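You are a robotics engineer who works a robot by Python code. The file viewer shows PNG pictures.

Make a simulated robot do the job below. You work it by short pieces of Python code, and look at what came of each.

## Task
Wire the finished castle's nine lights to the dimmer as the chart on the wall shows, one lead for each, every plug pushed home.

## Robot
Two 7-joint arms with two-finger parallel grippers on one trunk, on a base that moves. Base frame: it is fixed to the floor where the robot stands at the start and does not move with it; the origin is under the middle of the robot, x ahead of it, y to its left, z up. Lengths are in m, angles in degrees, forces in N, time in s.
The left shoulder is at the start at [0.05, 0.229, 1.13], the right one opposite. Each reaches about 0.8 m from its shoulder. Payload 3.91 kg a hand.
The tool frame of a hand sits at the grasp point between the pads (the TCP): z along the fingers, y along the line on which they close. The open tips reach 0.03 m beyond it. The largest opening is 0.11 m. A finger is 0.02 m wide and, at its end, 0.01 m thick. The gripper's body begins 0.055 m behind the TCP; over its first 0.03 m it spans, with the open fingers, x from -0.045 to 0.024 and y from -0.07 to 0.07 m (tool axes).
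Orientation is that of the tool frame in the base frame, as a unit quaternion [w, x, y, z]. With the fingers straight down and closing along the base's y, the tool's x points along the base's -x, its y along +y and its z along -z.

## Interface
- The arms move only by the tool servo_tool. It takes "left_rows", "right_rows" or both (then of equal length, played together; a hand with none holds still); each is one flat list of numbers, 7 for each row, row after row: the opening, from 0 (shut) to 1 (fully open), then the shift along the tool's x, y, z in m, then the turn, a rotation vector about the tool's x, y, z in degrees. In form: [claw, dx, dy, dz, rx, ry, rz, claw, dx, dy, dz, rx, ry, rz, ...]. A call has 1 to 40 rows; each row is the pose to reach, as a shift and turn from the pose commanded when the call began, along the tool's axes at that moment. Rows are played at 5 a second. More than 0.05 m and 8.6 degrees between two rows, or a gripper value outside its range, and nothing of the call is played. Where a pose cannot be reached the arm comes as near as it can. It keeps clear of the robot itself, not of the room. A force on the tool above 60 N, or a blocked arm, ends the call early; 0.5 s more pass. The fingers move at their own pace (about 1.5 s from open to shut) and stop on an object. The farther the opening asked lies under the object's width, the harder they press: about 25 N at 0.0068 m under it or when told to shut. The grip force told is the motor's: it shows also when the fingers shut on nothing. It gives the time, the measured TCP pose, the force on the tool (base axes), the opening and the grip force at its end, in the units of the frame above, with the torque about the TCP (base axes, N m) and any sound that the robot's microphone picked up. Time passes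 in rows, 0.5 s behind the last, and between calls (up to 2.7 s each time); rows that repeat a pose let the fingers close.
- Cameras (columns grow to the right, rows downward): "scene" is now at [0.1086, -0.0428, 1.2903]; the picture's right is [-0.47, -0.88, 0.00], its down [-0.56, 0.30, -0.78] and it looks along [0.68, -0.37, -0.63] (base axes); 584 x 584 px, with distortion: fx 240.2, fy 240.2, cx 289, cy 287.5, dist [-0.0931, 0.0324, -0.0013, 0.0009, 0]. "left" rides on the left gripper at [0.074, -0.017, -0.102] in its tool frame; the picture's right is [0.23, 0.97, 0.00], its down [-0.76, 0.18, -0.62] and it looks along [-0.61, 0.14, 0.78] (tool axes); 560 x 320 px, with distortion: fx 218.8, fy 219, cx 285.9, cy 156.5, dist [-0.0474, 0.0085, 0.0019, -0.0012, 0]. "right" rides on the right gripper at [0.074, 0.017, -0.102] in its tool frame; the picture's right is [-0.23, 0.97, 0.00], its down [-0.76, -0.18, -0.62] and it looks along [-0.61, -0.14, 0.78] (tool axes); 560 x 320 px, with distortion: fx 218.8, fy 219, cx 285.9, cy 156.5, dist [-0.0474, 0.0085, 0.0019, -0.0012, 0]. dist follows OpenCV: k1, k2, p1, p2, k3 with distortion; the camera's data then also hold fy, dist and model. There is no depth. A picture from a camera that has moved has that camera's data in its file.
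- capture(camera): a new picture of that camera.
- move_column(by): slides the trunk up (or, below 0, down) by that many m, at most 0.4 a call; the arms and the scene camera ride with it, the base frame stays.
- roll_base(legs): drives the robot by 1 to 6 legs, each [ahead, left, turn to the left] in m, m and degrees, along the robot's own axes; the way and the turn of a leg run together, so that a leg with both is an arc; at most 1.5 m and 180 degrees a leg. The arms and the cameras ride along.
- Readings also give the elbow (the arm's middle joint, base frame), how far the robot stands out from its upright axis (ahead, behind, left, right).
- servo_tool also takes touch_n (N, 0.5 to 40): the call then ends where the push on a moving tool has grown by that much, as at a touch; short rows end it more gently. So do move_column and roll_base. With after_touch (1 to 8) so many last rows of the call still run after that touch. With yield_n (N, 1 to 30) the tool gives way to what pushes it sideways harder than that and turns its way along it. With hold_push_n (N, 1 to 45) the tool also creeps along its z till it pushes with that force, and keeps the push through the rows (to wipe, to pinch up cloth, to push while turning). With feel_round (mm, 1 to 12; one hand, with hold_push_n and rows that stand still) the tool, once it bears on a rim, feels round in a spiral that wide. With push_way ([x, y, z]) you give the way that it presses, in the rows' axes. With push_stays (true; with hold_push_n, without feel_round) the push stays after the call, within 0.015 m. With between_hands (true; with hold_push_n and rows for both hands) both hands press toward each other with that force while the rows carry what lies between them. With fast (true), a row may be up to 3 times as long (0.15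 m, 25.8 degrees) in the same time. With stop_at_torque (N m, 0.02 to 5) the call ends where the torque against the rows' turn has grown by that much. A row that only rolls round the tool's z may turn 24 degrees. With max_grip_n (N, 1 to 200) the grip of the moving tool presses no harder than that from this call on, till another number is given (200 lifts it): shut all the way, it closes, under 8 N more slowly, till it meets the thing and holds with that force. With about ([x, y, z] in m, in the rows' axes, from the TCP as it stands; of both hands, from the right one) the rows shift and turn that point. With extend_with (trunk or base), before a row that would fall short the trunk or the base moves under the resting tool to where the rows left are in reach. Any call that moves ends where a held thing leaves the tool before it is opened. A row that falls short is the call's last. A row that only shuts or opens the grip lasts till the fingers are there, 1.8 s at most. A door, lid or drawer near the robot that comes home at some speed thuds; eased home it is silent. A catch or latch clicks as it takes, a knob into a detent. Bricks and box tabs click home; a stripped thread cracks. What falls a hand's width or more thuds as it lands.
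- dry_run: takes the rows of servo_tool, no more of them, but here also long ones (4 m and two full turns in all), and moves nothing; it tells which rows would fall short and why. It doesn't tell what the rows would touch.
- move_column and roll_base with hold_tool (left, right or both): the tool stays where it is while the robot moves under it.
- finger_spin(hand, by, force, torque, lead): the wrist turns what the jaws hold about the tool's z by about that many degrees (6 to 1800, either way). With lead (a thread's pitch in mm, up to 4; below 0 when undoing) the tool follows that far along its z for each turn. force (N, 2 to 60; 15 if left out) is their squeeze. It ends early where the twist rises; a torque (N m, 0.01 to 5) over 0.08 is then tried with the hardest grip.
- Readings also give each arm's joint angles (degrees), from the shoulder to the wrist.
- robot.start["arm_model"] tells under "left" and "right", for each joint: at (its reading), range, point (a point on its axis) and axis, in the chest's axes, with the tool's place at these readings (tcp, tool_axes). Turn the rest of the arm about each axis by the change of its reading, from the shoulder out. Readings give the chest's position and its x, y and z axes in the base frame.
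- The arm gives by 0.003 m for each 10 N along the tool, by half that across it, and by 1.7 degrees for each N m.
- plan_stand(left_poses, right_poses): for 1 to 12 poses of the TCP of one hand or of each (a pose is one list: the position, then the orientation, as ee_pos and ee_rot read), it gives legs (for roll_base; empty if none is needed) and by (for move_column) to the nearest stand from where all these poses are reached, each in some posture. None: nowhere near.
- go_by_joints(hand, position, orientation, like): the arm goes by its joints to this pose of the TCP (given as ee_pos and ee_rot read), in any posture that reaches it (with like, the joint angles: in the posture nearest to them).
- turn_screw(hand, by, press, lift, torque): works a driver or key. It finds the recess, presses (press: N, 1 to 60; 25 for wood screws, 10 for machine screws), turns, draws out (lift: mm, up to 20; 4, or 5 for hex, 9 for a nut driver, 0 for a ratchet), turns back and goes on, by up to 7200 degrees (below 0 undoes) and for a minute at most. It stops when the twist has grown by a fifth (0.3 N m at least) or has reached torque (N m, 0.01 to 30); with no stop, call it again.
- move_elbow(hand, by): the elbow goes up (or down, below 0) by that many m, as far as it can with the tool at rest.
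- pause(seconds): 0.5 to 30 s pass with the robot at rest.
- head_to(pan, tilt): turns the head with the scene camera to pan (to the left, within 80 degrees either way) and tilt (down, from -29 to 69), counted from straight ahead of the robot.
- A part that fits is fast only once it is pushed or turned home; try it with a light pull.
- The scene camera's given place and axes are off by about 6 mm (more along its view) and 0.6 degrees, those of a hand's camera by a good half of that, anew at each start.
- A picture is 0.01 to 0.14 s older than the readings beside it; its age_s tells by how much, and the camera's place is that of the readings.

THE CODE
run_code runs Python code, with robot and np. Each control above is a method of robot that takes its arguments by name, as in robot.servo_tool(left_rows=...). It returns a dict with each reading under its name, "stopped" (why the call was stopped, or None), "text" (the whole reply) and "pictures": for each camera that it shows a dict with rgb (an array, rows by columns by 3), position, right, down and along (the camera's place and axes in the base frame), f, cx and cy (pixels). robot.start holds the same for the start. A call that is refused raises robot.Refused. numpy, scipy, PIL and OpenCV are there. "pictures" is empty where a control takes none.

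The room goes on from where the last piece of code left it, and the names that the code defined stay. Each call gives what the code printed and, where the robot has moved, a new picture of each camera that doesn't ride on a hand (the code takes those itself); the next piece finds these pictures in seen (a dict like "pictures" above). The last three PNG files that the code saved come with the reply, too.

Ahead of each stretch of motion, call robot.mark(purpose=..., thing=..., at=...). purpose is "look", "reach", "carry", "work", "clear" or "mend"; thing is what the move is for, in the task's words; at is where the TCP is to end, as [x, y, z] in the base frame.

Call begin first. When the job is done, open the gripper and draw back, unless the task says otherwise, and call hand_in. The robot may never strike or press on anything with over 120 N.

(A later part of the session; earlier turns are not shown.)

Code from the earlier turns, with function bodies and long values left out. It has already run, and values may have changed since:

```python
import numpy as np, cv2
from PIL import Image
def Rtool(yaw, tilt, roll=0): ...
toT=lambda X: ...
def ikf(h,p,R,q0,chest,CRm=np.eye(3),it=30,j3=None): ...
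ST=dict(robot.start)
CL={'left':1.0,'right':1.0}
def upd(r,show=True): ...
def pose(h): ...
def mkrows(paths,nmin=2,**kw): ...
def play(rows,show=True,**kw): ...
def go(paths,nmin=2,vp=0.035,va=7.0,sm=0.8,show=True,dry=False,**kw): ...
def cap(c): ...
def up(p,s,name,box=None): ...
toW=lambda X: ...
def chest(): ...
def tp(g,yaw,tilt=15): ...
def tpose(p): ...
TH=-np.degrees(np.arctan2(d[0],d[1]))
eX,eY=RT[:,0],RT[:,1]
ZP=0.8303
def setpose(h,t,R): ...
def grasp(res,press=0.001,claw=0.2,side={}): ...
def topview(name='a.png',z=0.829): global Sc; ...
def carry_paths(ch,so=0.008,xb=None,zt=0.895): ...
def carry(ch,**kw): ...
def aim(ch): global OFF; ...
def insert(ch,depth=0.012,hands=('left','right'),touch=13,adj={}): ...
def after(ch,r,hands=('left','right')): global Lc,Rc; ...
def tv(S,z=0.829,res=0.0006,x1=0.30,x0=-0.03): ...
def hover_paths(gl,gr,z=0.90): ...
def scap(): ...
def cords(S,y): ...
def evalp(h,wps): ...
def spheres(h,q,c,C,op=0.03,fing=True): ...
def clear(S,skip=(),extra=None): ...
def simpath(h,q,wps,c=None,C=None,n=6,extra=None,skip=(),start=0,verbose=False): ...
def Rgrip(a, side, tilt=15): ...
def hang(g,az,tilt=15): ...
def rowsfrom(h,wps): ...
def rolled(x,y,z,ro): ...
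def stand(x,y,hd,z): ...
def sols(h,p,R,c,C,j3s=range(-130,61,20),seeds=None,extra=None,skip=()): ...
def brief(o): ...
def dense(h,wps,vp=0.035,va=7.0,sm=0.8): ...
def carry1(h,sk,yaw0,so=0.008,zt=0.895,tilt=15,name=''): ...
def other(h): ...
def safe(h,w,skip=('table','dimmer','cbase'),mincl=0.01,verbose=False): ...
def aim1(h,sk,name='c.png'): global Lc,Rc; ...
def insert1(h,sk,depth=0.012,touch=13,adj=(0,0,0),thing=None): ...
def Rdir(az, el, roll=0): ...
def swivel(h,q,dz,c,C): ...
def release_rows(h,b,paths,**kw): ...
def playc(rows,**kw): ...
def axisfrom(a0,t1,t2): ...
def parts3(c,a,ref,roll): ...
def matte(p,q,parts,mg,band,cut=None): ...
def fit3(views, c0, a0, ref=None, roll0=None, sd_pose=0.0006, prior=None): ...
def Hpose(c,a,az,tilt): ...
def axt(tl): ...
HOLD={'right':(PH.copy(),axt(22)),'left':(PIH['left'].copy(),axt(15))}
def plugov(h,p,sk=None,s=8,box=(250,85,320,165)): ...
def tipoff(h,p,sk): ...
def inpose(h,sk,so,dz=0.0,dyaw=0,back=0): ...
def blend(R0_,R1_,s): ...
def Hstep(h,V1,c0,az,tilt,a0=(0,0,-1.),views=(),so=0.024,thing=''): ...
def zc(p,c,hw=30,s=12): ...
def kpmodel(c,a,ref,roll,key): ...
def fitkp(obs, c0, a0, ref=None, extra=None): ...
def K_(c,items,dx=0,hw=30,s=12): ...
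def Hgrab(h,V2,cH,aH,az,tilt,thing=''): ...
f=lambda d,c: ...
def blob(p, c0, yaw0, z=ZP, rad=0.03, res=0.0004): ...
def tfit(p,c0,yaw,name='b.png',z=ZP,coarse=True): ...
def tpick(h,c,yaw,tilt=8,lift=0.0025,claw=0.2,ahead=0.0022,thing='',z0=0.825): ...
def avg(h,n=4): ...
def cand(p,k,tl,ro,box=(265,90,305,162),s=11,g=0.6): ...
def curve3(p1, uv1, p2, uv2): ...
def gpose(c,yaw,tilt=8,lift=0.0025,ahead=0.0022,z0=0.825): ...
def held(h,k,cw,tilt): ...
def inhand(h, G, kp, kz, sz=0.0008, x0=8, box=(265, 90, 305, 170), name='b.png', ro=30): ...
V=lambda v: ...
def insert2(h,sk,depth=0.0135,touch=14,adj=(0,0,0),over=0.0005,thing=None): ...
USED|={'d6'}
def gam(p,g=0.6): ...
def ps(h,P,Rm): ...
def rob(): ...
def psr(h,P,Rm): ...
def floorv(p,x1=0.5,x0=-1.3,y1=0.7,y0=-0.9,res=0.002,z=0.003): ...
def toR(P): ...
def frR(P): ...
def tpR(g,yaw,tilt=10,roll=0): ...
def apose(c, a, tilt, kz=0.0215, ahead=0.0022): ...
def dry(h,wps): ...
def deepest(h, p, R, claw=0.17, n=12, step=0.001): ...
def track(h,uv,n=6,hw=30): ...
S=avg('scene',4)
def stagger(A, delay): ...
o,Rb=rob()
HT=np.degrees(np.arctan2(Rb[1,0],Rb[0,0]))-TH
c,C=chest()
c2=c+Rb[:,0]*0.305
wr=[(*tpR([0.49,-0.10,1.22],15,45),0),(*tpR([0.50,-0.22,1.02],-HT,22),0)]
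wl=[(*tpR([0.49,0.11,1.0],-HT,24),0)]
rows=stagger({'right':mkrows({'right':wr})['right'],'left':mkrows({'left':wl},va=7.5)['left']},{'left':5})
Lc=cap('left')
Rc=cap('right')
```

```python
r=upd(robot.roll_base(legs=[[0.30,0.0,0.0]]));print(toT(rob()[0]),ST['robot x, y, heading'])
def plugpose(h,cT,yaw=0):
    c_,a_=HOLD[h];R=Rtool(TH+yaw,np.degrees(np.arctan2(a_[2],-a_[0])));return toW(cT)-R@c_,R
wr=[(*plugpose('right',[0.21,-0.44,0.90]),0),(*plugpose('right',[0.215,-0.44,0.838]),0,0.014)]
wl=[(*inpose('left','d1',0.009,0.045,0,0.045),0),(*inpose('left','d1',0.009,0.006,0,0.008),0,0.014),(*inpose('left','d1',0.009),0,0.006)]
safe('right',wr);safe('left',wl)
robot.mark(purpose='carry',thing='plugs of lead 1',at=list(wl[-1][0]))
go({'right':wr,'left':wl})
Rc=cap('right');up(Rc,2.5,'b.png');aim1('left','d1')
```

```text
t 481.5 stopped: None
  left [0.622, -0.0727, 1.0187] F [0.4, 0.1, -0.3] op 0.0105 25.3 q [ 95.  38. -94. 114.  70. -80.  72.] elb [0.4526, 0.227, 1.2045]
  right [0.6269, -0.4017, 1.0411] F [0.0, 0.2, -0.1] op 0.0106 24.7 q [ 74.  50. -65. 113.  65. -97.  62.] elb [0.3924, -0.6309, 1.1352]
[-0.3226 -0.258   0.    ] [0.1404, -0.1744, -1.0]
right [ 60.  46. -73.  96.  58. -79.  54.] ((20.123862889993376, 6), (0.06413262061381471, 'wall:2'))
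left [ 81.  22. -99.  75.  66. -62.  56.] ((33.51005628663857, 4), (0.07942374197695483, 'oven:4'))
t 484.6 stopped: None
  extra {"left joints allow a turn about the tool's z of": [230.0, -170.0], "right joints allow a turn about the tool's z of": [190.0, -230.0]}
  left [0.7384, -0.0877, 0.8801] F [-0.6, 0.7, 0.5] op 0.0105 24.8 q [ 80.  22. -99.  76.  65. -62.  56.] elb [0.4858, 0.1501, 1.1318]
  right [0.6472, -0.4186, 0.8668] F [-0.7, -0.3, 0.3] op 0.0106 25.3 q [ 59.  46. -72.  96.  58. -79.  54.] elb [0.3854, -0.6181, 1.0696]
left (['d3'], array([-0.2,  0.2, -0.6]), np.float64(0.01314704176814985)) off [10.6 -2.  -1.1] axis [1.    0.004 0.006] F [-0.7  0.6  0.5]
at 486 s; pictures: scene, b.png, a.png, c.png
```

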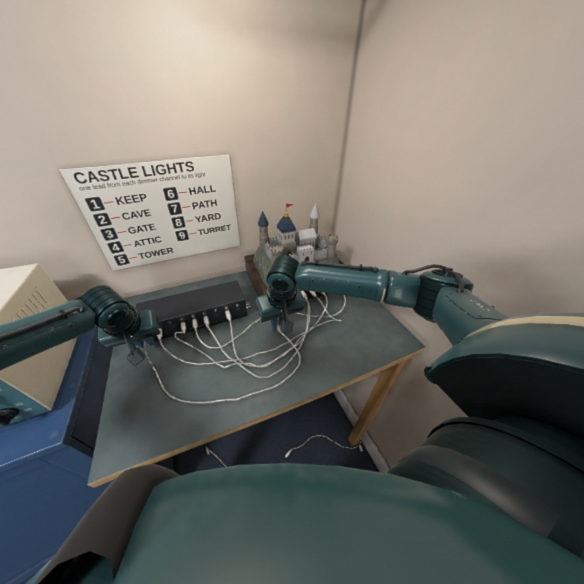

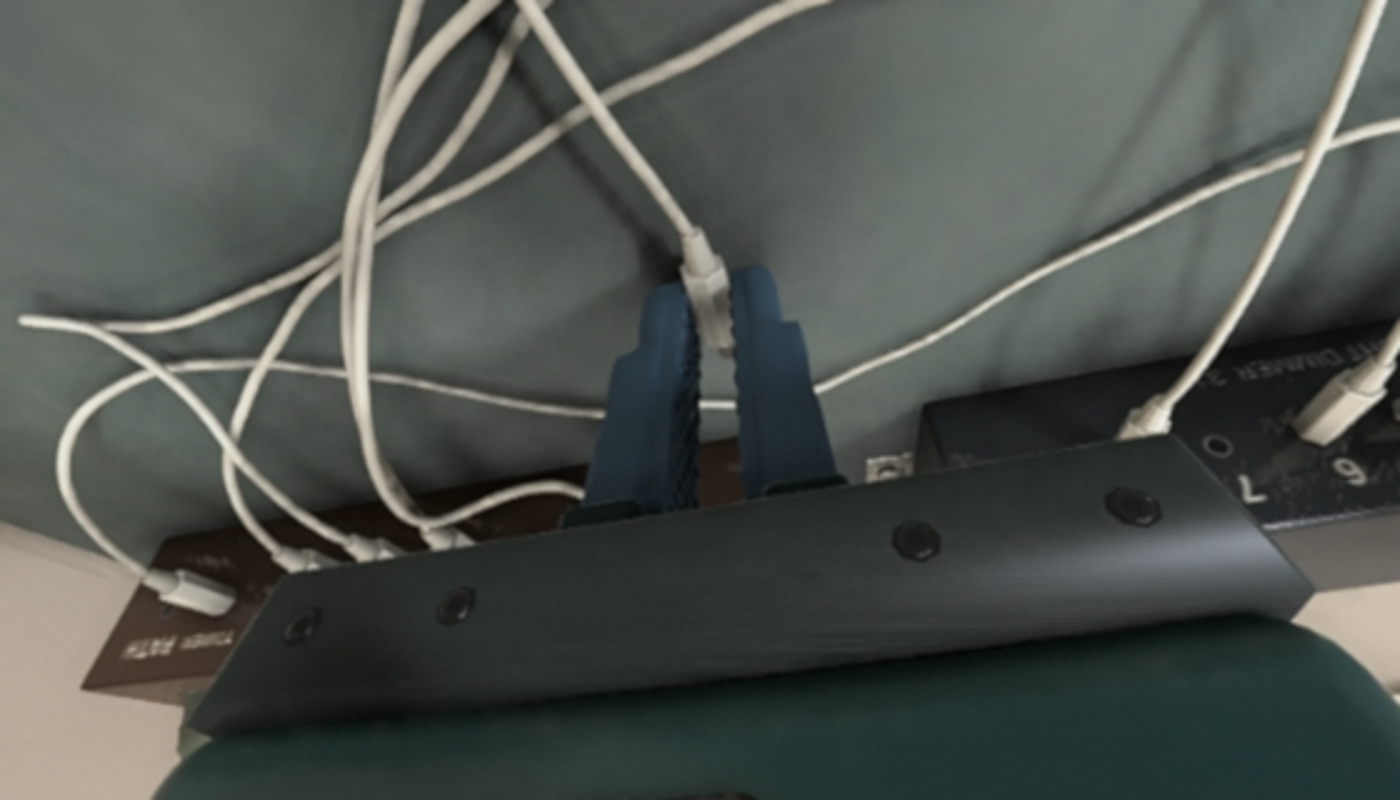

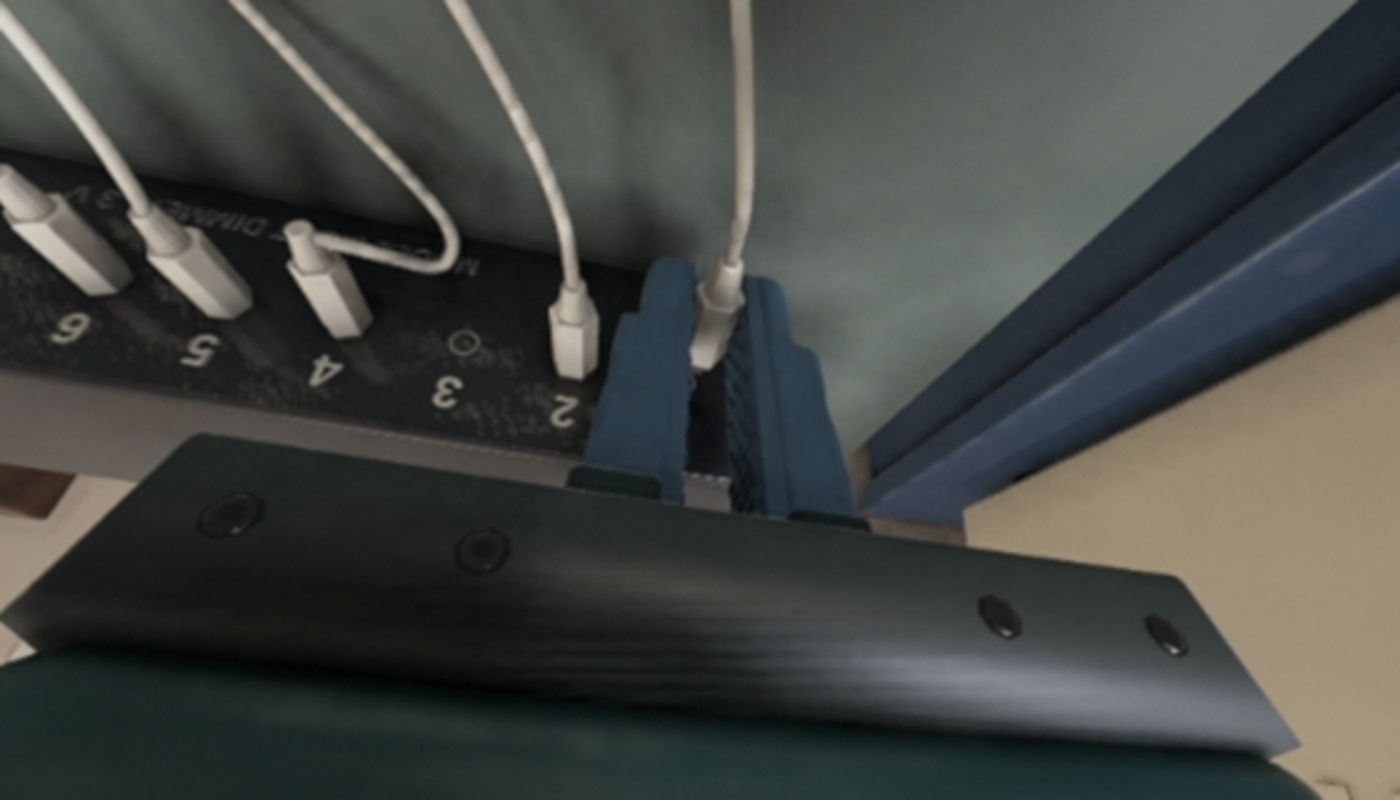

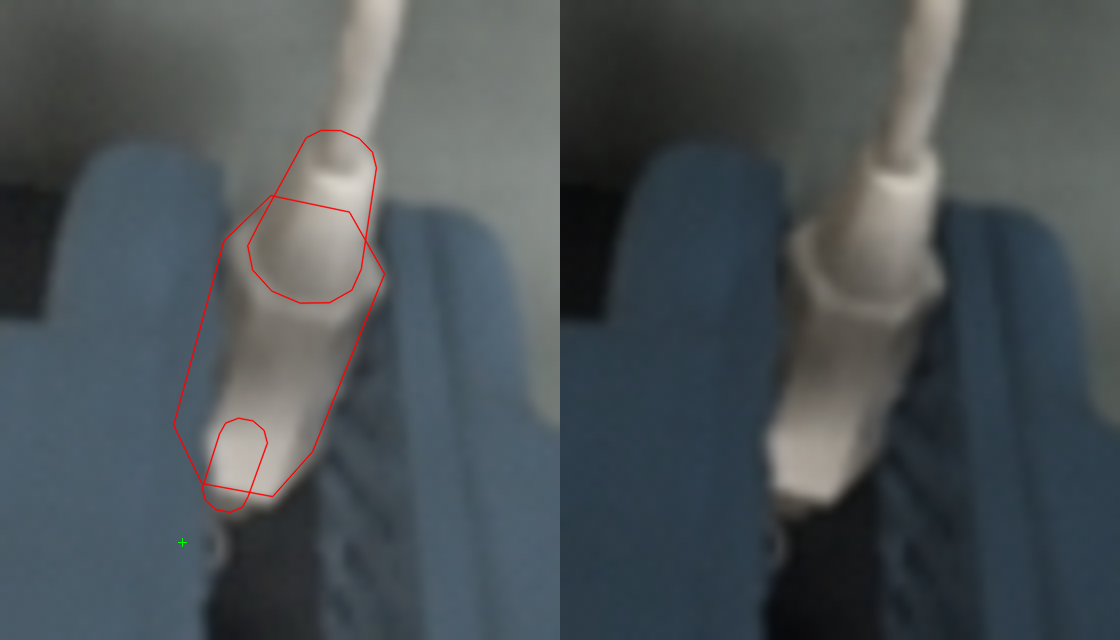

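```python
t,R=tpose(Rc);c_,a_=HOLD['right'];pc=t+R@c_;d1_=np.array([0,0,0.8314-pc[2]]);d2_=np.array([0,0,0.8524-t[2]])-eX*0.002;print(d1_,d2_)
f=lambda c,d:[c,*(d@R),0,0,0]
robot.mark(purpose='mend',thing='castle plug of lead 1, gripped deeper',at=list(t+d2_))
play({'right':np.array([f(0,d1_*0.6),f(0,d1_),f(0,d1_),f(0.14,d1_),f(0.14,0.5*(d1_+d2_)),f(0.14,d2_),f(0.14,d2_),f(0,d2_)])})
cw=pc.copy();cw[2]=0.8308
G=held('right',(cw-t-d2_)@R*[1,0,1],cw,13)
```

```text
[ 0.      0.     -0.0075] [-0.002   0.0002 -0.0134]
t 493.1 stopped: None
  extra {'left_mean force': [0.14, 0.06, 0.17], 'right_mean force': [0.23, -0.1, 0.3], "right joints allow a turn about the tool's z of": [180.0, -230.0]}
  left [0.7385, -0.0874, 0.8803] F [-0.6, -0.4, 0.6] op 0.0105 25.4 q [ 80.  22. -99.  76.  65. -62.  56.] elb [0.4858, 0.1501, 1.1318]
  right [0.6456, -0.4184, 0.8532] F [-0.1, 0.1, 0.3] op 0.0105 24.9 q [ 58.  45. -72.  95.  57. -78.  54.] elb [0.3828, -0.6151, 1.0677]
in hand planned [-0.0024  0.      0.0227] kin [-0.0025  0.0008  0.0224]
at 494 s; pictures: scene, c.png, a.png
```

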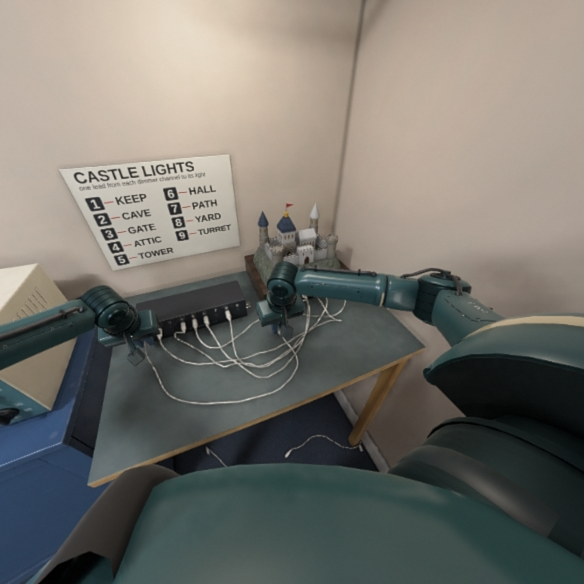

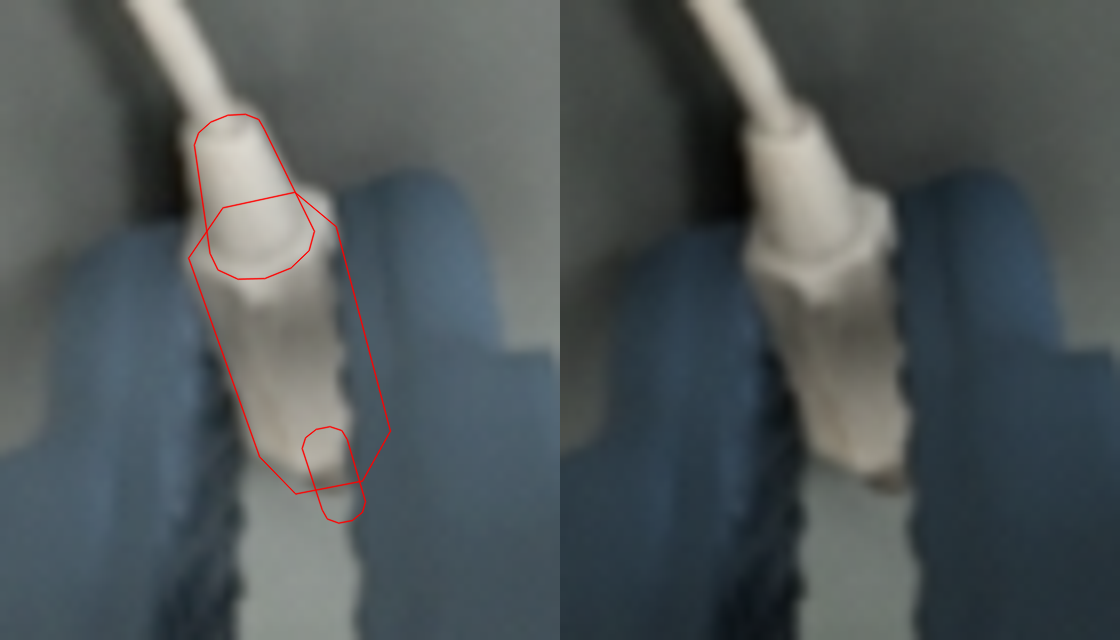

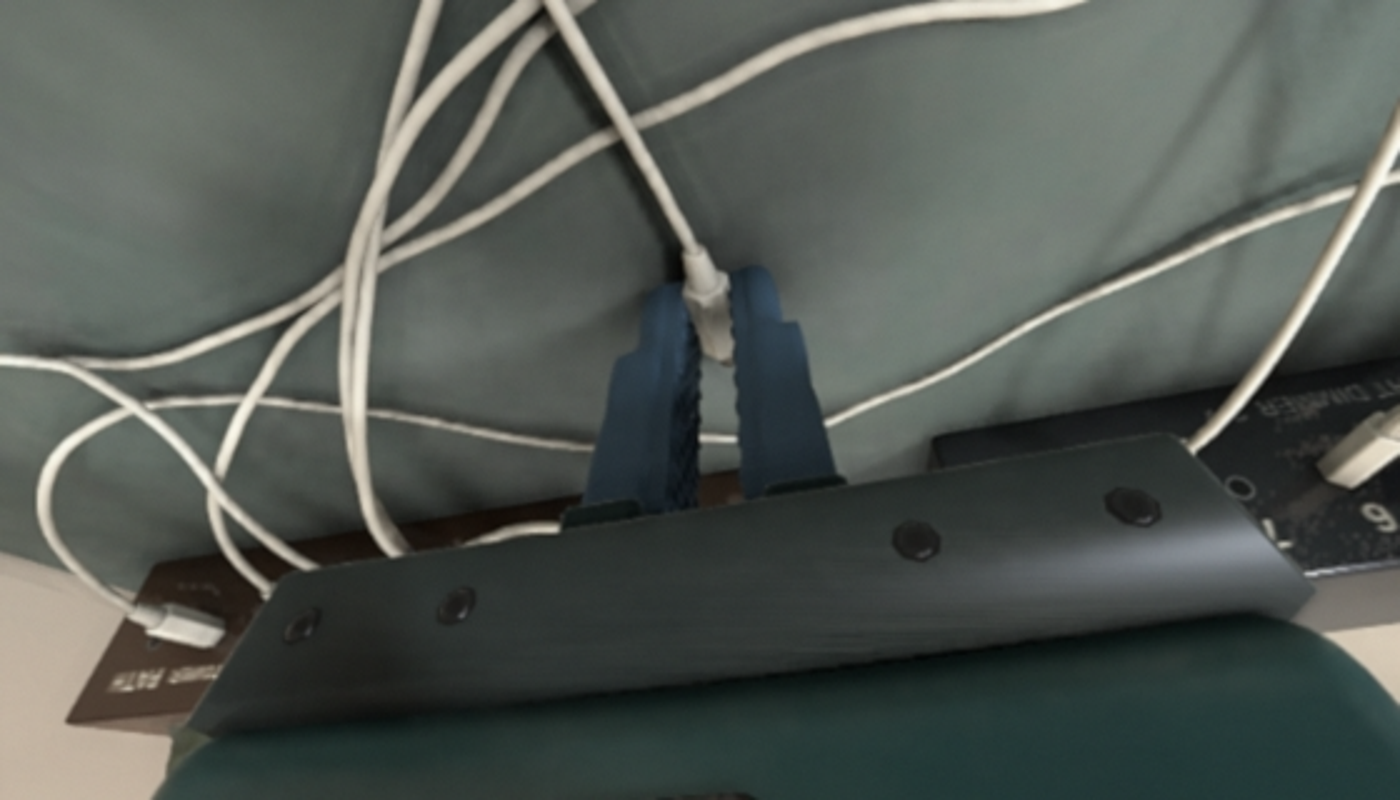

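```python
kR,tR=inhand('right',G,{'boot':V(125),'rear':V(279),'front':V(480),'tip':V(495)},0.0222,sz=0.0005,x0=15)
HOLD['right']=(kR,axt(tR))
p,R=pose('right')
w=[(p+[0,0,0.04],R,0,0.025),(*inpose('right','c3',0.008,0.04,0,0.02),0),(*inpose('right','c3',0.007,0.016),0,0.01)]
safe('right',w)
robot.mark(purpose='carry',thing='plug of lead 1 to the KEEP socket',at=list(w[-1][0]))
go({'right':w})
aim1('right','c3')
```

```text
in hand [-0.0004  0.      0.0222] tilt 16.2 res [-0.3  0.8 -1.9  1.3 -0.1] sd [0.4 0.5 0.6]
right [ 63.  51. -68.  85.  63. -76.  38.] ((32.26038262482494, 6), (0.04198299638420964, 'castle:9'))
t 497.2 stopped: None
  extra {"right joints allow a turn about the tool's z of": [140.0, -210.0]}
  left [0.7384, -0.0874, 0.8803] F [0.2, 0.7, -0.4] op 0.0105 25.7 q [ 80.  23. -99.  76.  65. -62.  56.] elb [0.488, 0.1504, 1.133]
  right [0.6921, -0.5089, 0.9008] F [0.4, -0.2, -0.8] op 0.0105 24.9 q [ 63.  51. -69.  86.  64. -76.  38.] elb [0.3721, -0.6385, 1.0958]
right (['c1', 'c7', 'c9'], array([-0.7,  0.8,  0. ]), np.float64(0.05867762575124402)) off [  9.   -0.2 -17. ] axis [ 1.     0.    -0.002] F [ 0.4 -0.2 -0.8]
at 498 s; pictures: scene, b.png, a.png, c.png
```

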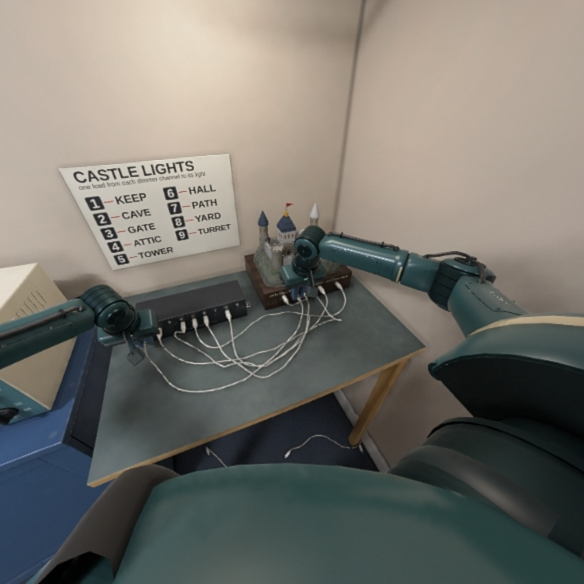

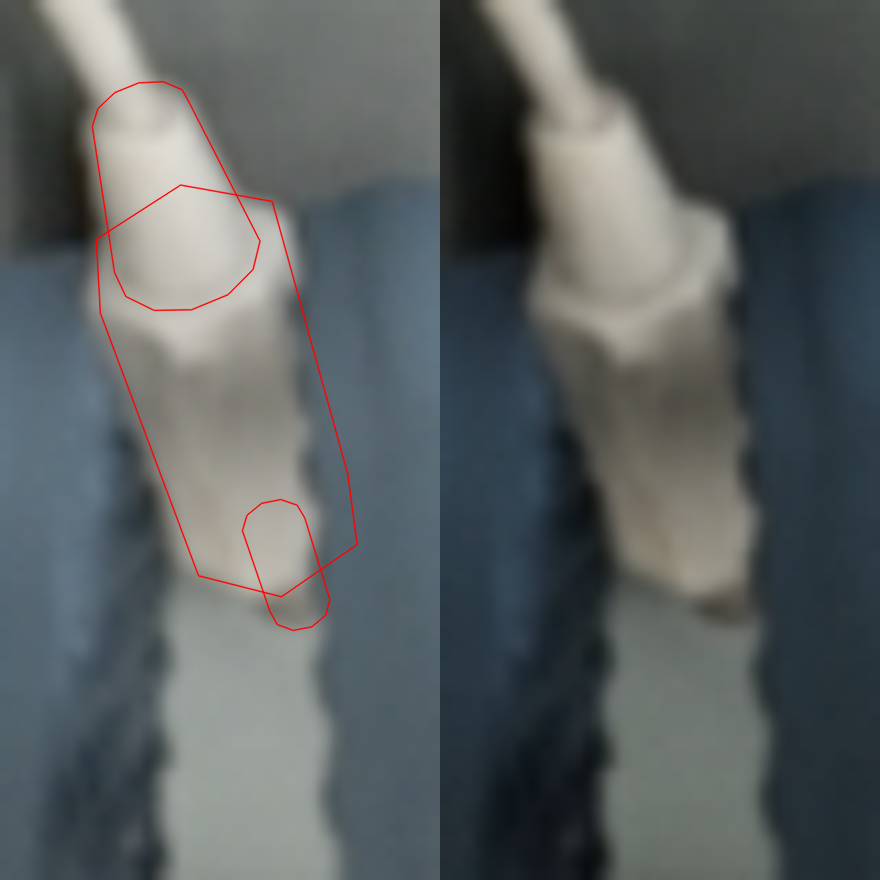

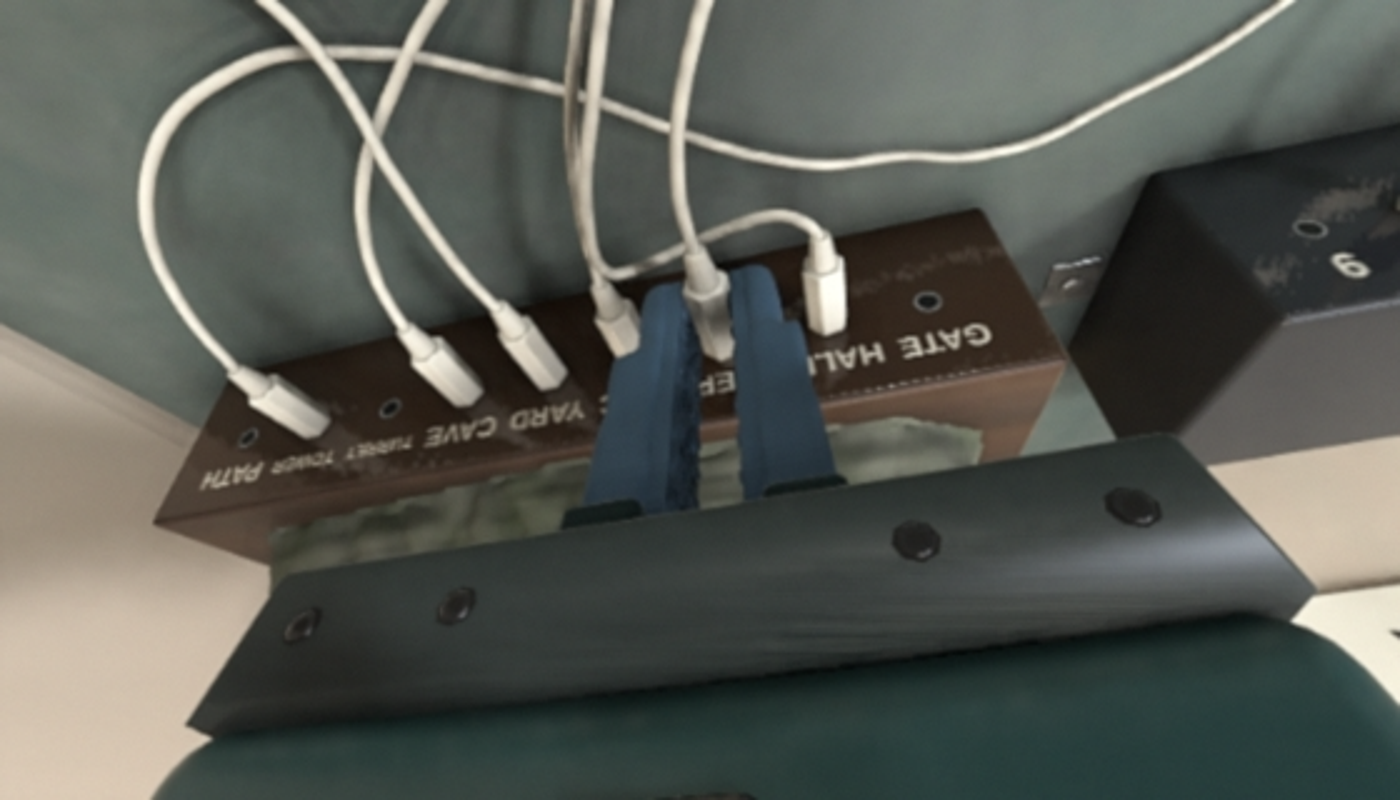

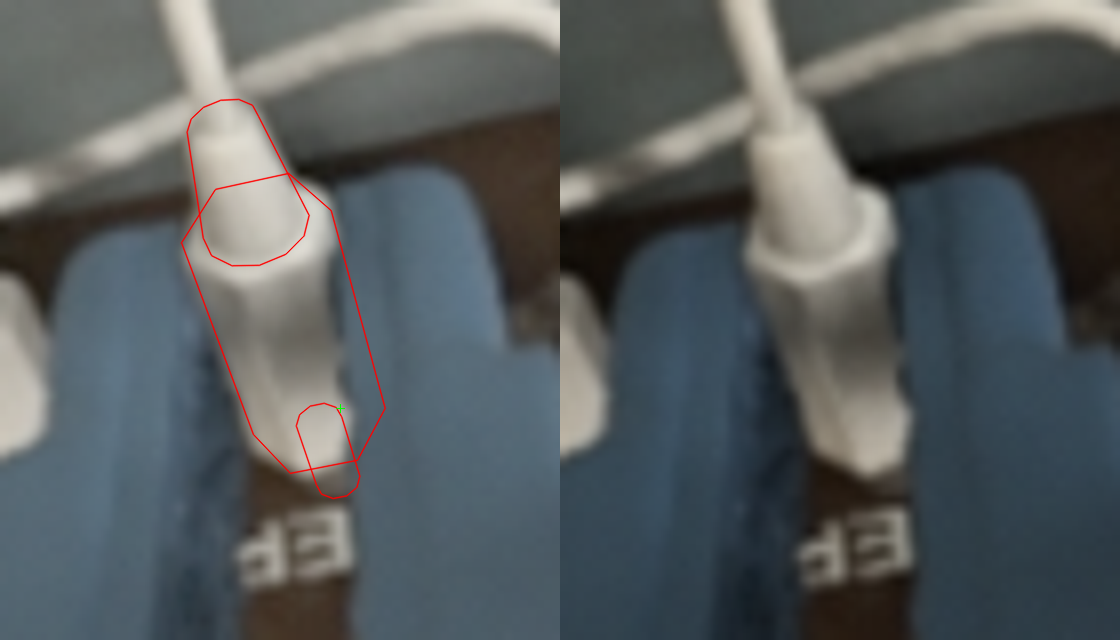

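```python
r=insert2('right','c3',adj=(0,0.0002,0.0003),thing='plug of lead 1 into the KEEP socket')
Image.open('c.png').save('b.png')
if r.get('heard')=='snap':
    USED|={'c3'};aim1('left','d1')
    r=insert2('left','d1',adj=(0,0,-0.0002),thing='plug of lead 1 into dimmer socket 1')
```

```text
t 501.2 stopped: None
  extra {"right joints allow a turn about the tool's z of": [200.0, -210.0], 'heard': 'snap'}
  left [0.7367, -0.0874, 0.8825] F [0.5, -0.4, -0.1] op 0.0105 25.1 q [ 80.  23. -99.  76.  65. -62.  56.] elb [0.488, 0.1504, 1.133]
  right [0.7098, -0.5111, 0.8866] F [-12.1, -0.7, 5.4] op 0.0105 24.9 q [ 63.  48. -69.  78.  63. -74.  35.] elb [0.3845, -0.6216, 1.0867]
right (['c1', 'c7', 'c9'], array([-0.6,  0.4, -0.6]), np.float64(0.09730952982422993)) off [-8.5 -0.3 -1.2] axis [ 1.    -0.001 -0.009] F [-11.9  -2.1   5.4]
None HEARD snap torque [-0.03    0.1676  0.01  ]
left (['d3'], array([-0.4, -0.3, -0.5]), np.float64(0.0161483357288148)) off [12.4 -2.3 -2.6] axis [1.    0.004 0.005] F [ 0.5 -0.3 -0.1]
t 506.1 stopped: None
  extra {"left joints allow a turn about the tool's z of": [220.0, -130.0], 'heard': 'snap'}
  left [0.7581, -0.0918, 0.8791] F [-10.7, 3.5, 2.9] op 0.0105 25.0 q [ 80.  19. -98.  67.  68. -62.  51.] elb [0.4875, 0.1288, 1.1291]
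  right [0.7098, -0.5111, 0.8866] F [-9.0, 0.6, 3.4] op 0.0105 24.8 q [ 63.  47. -69.  78.  63. -74.  35.] elb [0.3853, -0.6201, 1.0873]
left (['d3'], array([-0.1, -0.2, -0.1]), np.float64(0.003836109699534518)) off [-9.5  0.   0. ] axis [ 1.     0.006 -0.001] F [-11.    2.2   2.9]
None HEARD snap torque [0.0407 0.166  0.01  ]
at 507 s; pictures: scene, b.png, a.png, c.png
```

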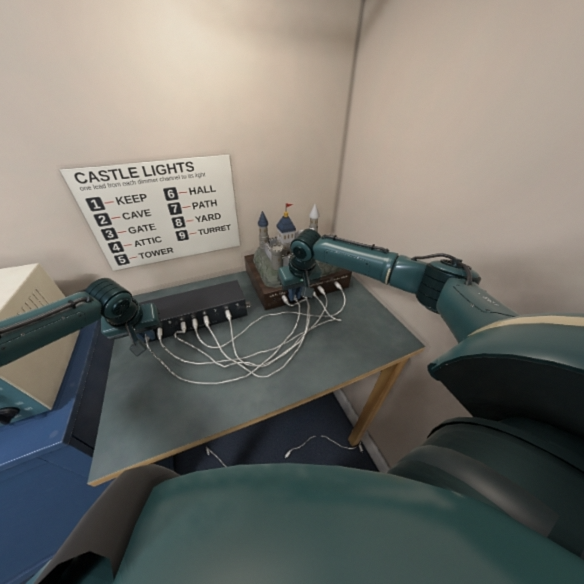

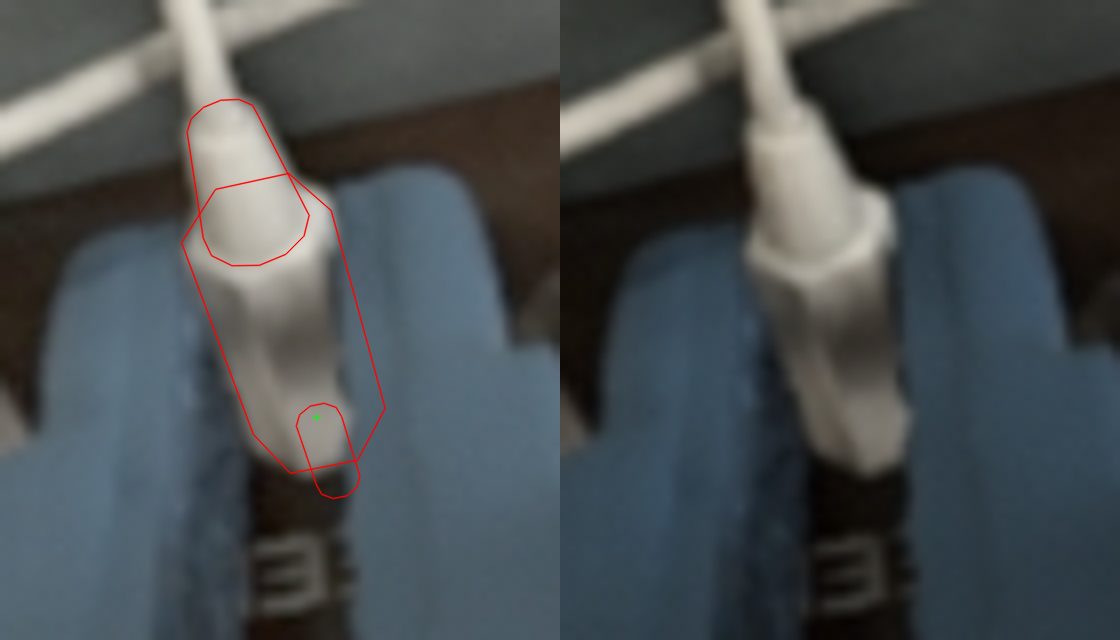

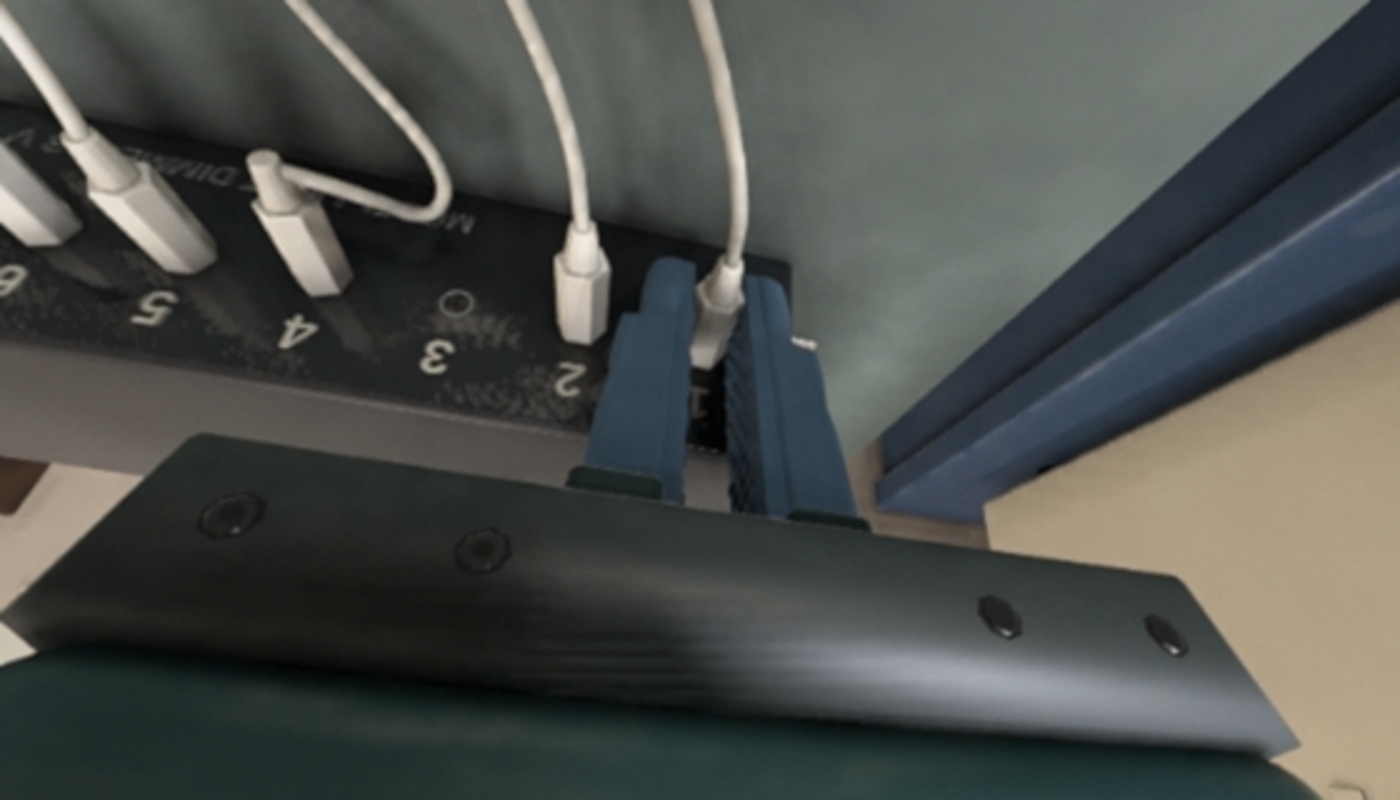

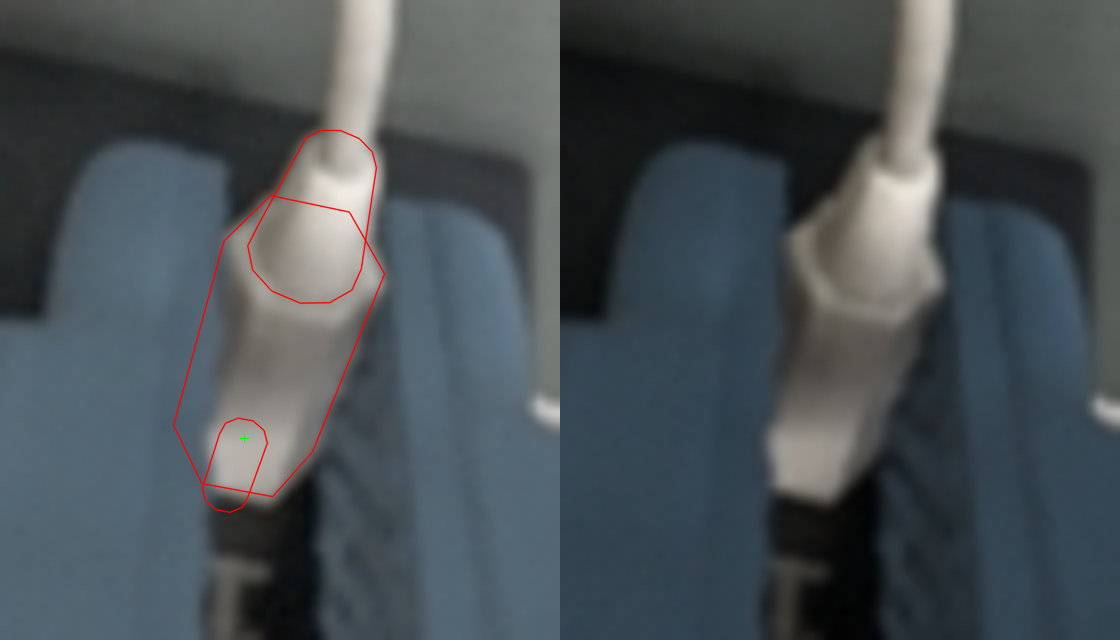

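```python
USED|={'d1'}
print(ST['chest position'],ST['trunk travel left (down, up)'])
c0_=np.array([0,0,0.781]);I3=np.eye(3)
def basecl(h,q,c=c0_):
    S=spheres(h,q,c,I3);r_=np.hypot(S[:,0],S[:,1])-0.295;z_=S[:,2]-0.447
    d=np.where((r_>0)&(z_>0),np.hypot(r_,z_),np.maximum(r_,z_))-S[:,3];return round(float(d.min()),3),int(d.argmin())
for g_,yaw,tl in (([0.10,-0.39,0.0058],0,8),([0.10,-0.39,0.0058],-90,10),([0.10,-0.39,0.0058],180,8),([0.05,-0.42,0.0058],-90,12),([0.05,-0.454,0.0058],-85,12)):
    R=Rtool(yaw,tl);p=np.array(g_)-R[:,2]*0.0225
    for j3 in (-40,-70,-100):
        best=None
        for j5 in (-120,-60,0,60,120):
            for j6 in(-20,20):
                q_,e,pts=ikf('right',p,R,[5,25,j3,30,j5,j6,0],c0_,I3,j3=j3,it=80)
                q_[[4,6]]=(q_[[4,6]]+180)%360-180
                if e<1e-3 and q_[3]>2 and q_[5]<0: best=(q_,pts)
        print(g_,yaw,j3,None if best is None else (best[0].round(),best[1][3].round(3),basecl('right',best[0])))
```

```text
[0.1385, -0.1739, 1.1839] [-0.405, 0.098]
[0.1, -0.39, 0.0058] 0 -40 (array([-13.,  29., -40.,  39.,  56.,  -8.,  -9.]), array([ 0.001, -0.369,  0.508]), (0.022, 2))
[0.1, -0.39, 0.0058] 0 -70 (array([ -5.,  34., -70.,  40., -18.,  -3.,  92.]), array([ 0.035, -0.388,  0.515]), (0.031, 11))
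[0.1, -0.39, 0.0058] 0 -100 (array([   6.,   35., -100.,   40.,  -58.,  -10.,  156.]), array([ 0.072, -0.391,  0.517]), (0.031, 11))
[0.1, -0.39, 0.0058] -90 -40 (array([-12.,  27., -40.,  43.,  12., -24., 123.]), array([ 0.008, -0.358,  0.501]), (-0.012, 8))
[0.1, -0.39, 0.0058] -90 -70 (array([ -2.,  33., -70.,  43.,  15., -22., 148.]), array([ 0.046, -0.38 ,  0.51 ]), (-0.012, 8))
[0.1, -0.39, 0.0058] -90 -100 (array([   9.,   33., -100.,   43.,   14.,  -20.,  175.]), array([ 0.088, -0.383,  0.514]), (-0.012, 8))
[0.1, -0.39, 0.0058] 180 -40 (array([ -6.,  28., -40.,  36.,  52., -29., 175.]), array([ 0.036, -0.362,  0.501]), (0.013, 2))
[0.1, -0.39, 0.0058] 180 -70 (array([   2.,   33.,  -70.,   36.,   69.,  -21., -175.]), array([ 0.065, -0.38 ,  0.51 ]), (0.035, 9))
[0.1, -0.39, 0.0058] 180 -100 (array([  11.,   33., -100.,   36.,   89.,  -13., -170.]), array([ 0.099, -0.382,  0.515]), (0.035, 9))
[0.05, -0.42, 0.0058] -90 -40 (array([-16.,  28., -40.,  41.,   5., -19., 131.]), array([-0.011, -0.364,  0.508]), (-0.002, 8))
[0.05, -0.42, 0.0058] -90 -70 (array([ -7.,  33., -70.,  41.,   2., -18., 161.]), array([ 0.024, -0.384,  0.513]), (-0.002, 8))
[0.05, -0.42, 0.0058] -90 -100 (array([   4.,   34., -100.,   41.,   -1.,  -18., -170.]), array([ 0.063, -0.387,  0.514]), (-0.002, 8))
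[0.05, -0.454, 0.0058] -85 -40 (array([-14.,  29., -40.,  34.,  14., -12., 117.]), array([-0.001, -0.368,  0.508]), (0.021, 2))
[0.05, -0.454, 0.0058] -85 -70 (array([ -6.,  33., -70.,  34.,   2., -11., 156.]), array([ 0.027, -0.384,  0.513]), (0.029, 8))
[0.05, -0.454, 0.0058] -85 -100 (array([   3.,   34., -100.,   34.,  -11.,  -12., -165.]), array([ 0.059, -0.386,  0.513]), (0.029, 8))
at 507 s; pictures: none, as the robot has not moved
```

```python
o,Rb=rob();HT=np.degrees(np.arctan2(Rb[1,0],Rb[0,0]))-TH
def release2(paths,back=0.004,**kw):
    pre={}
    for h in paths:
        p,R=pose(h);pre[h]=(-eX*back)@R;setpose(h,p,R);CL[h]=0.2
    rows=mkrows(paths,**kw)
    for h in rows:
        rows[h][:,1:4]+=pre[h];rows[h]=np.vstack([[0,*pre[h],0,0,0],[0.2,*pre[h],0,0,0],rows[h]])
    return rows
pl,Rl0=pose('left');pr,Rr0=pose('right')
wl=[(pl-eX*0.003+[0,0,0.026],Rl0,0.2,0.015),(*tp([0.16,-0.09,0.95],20,24),0.25),(frR([0.30,0.17,0.92]),Rdir(HT-100,52,0),0.3)]
wr=[(pr-eX*0.003+[0,0,0.026],Rr0,0.2,0.015),(*tp([0.225,-0.49,0.935],0,16),0.22),(*tpR([0.42,-0.17,0.95],10,15),0.22)]
safe('left',wl,verbose=True);safe('right',wr)
rows=release2({'left':wl,'right':wr},va=7.5)
robot.mark(purpose='clear',thing='plugs of lead 1',at=list(wl[-1][0]))
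playc(rows)
La=avg('left',2);up(gam(La),2.5,'a.png');Image.fromarray(floorv(La,0.3,-0.7,0.3,-0.8,0.001)).save('b.png');topview('c.png')
```

```text
[ 82.  20. -97.  71.  69. -64.  52.] elbow [-0.013  0.093  1.142] wrist [ 0.207 -0.104  1.082] (41.985996990405695, 2) (0.07905979582736096, 'oven:4')
    [ 89.  33. -97. 108.  63. -84.  92.] elbow [-0.043  0.153  1.179] wrist [ 0.079 -0.12   1.144] (30.915611062597804, 6) (0.07905979582736096, 'oven:4')
    [ 62.  73. -85. 129. 102. -53. 124.] elbow [-0.229  0.274  1.135] wrist [-0.032  0.057  1.07 ] (15.403582570882094, 4) (0.07905979582736096, 'oven:4')
left [ 62.  73. -85. 129. 102. -53. 124.] ((15.403582570882094, 4), (0.07905979582736096, 'oven:4'))
right [ 66.  49. -69. 124.  66. -93.  59.] ((20.293861772493116, 4), (0.025582644251868215, 'castle:9'))
t 512.2 stopped: None
  extra {"left joints allow a turn about the tool's z of": [290.0, -50.0], "right joints allow a turn about the tool's z of": [120.0, -240.0]}
  left [0.4461, -0.0101, 0.9181] F [0.5, -0.2, -0.2] op 0.033 0.1 q [ 62.  73. -85. 128. 102. -52. 123.] elb [0.2992, 0.3463, 1.1397]
  right [0.5512, -0.3526, 0.9678] F [-0.6, -0.1, 0.2] op 0.0246 0.0 q [ 66.  50. -70. 124.  64. -92.  59.] elb [0.3811, -0.6308, 1.1044]
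at 515 s; pictures: scene, a.png, b.png, c.png
```

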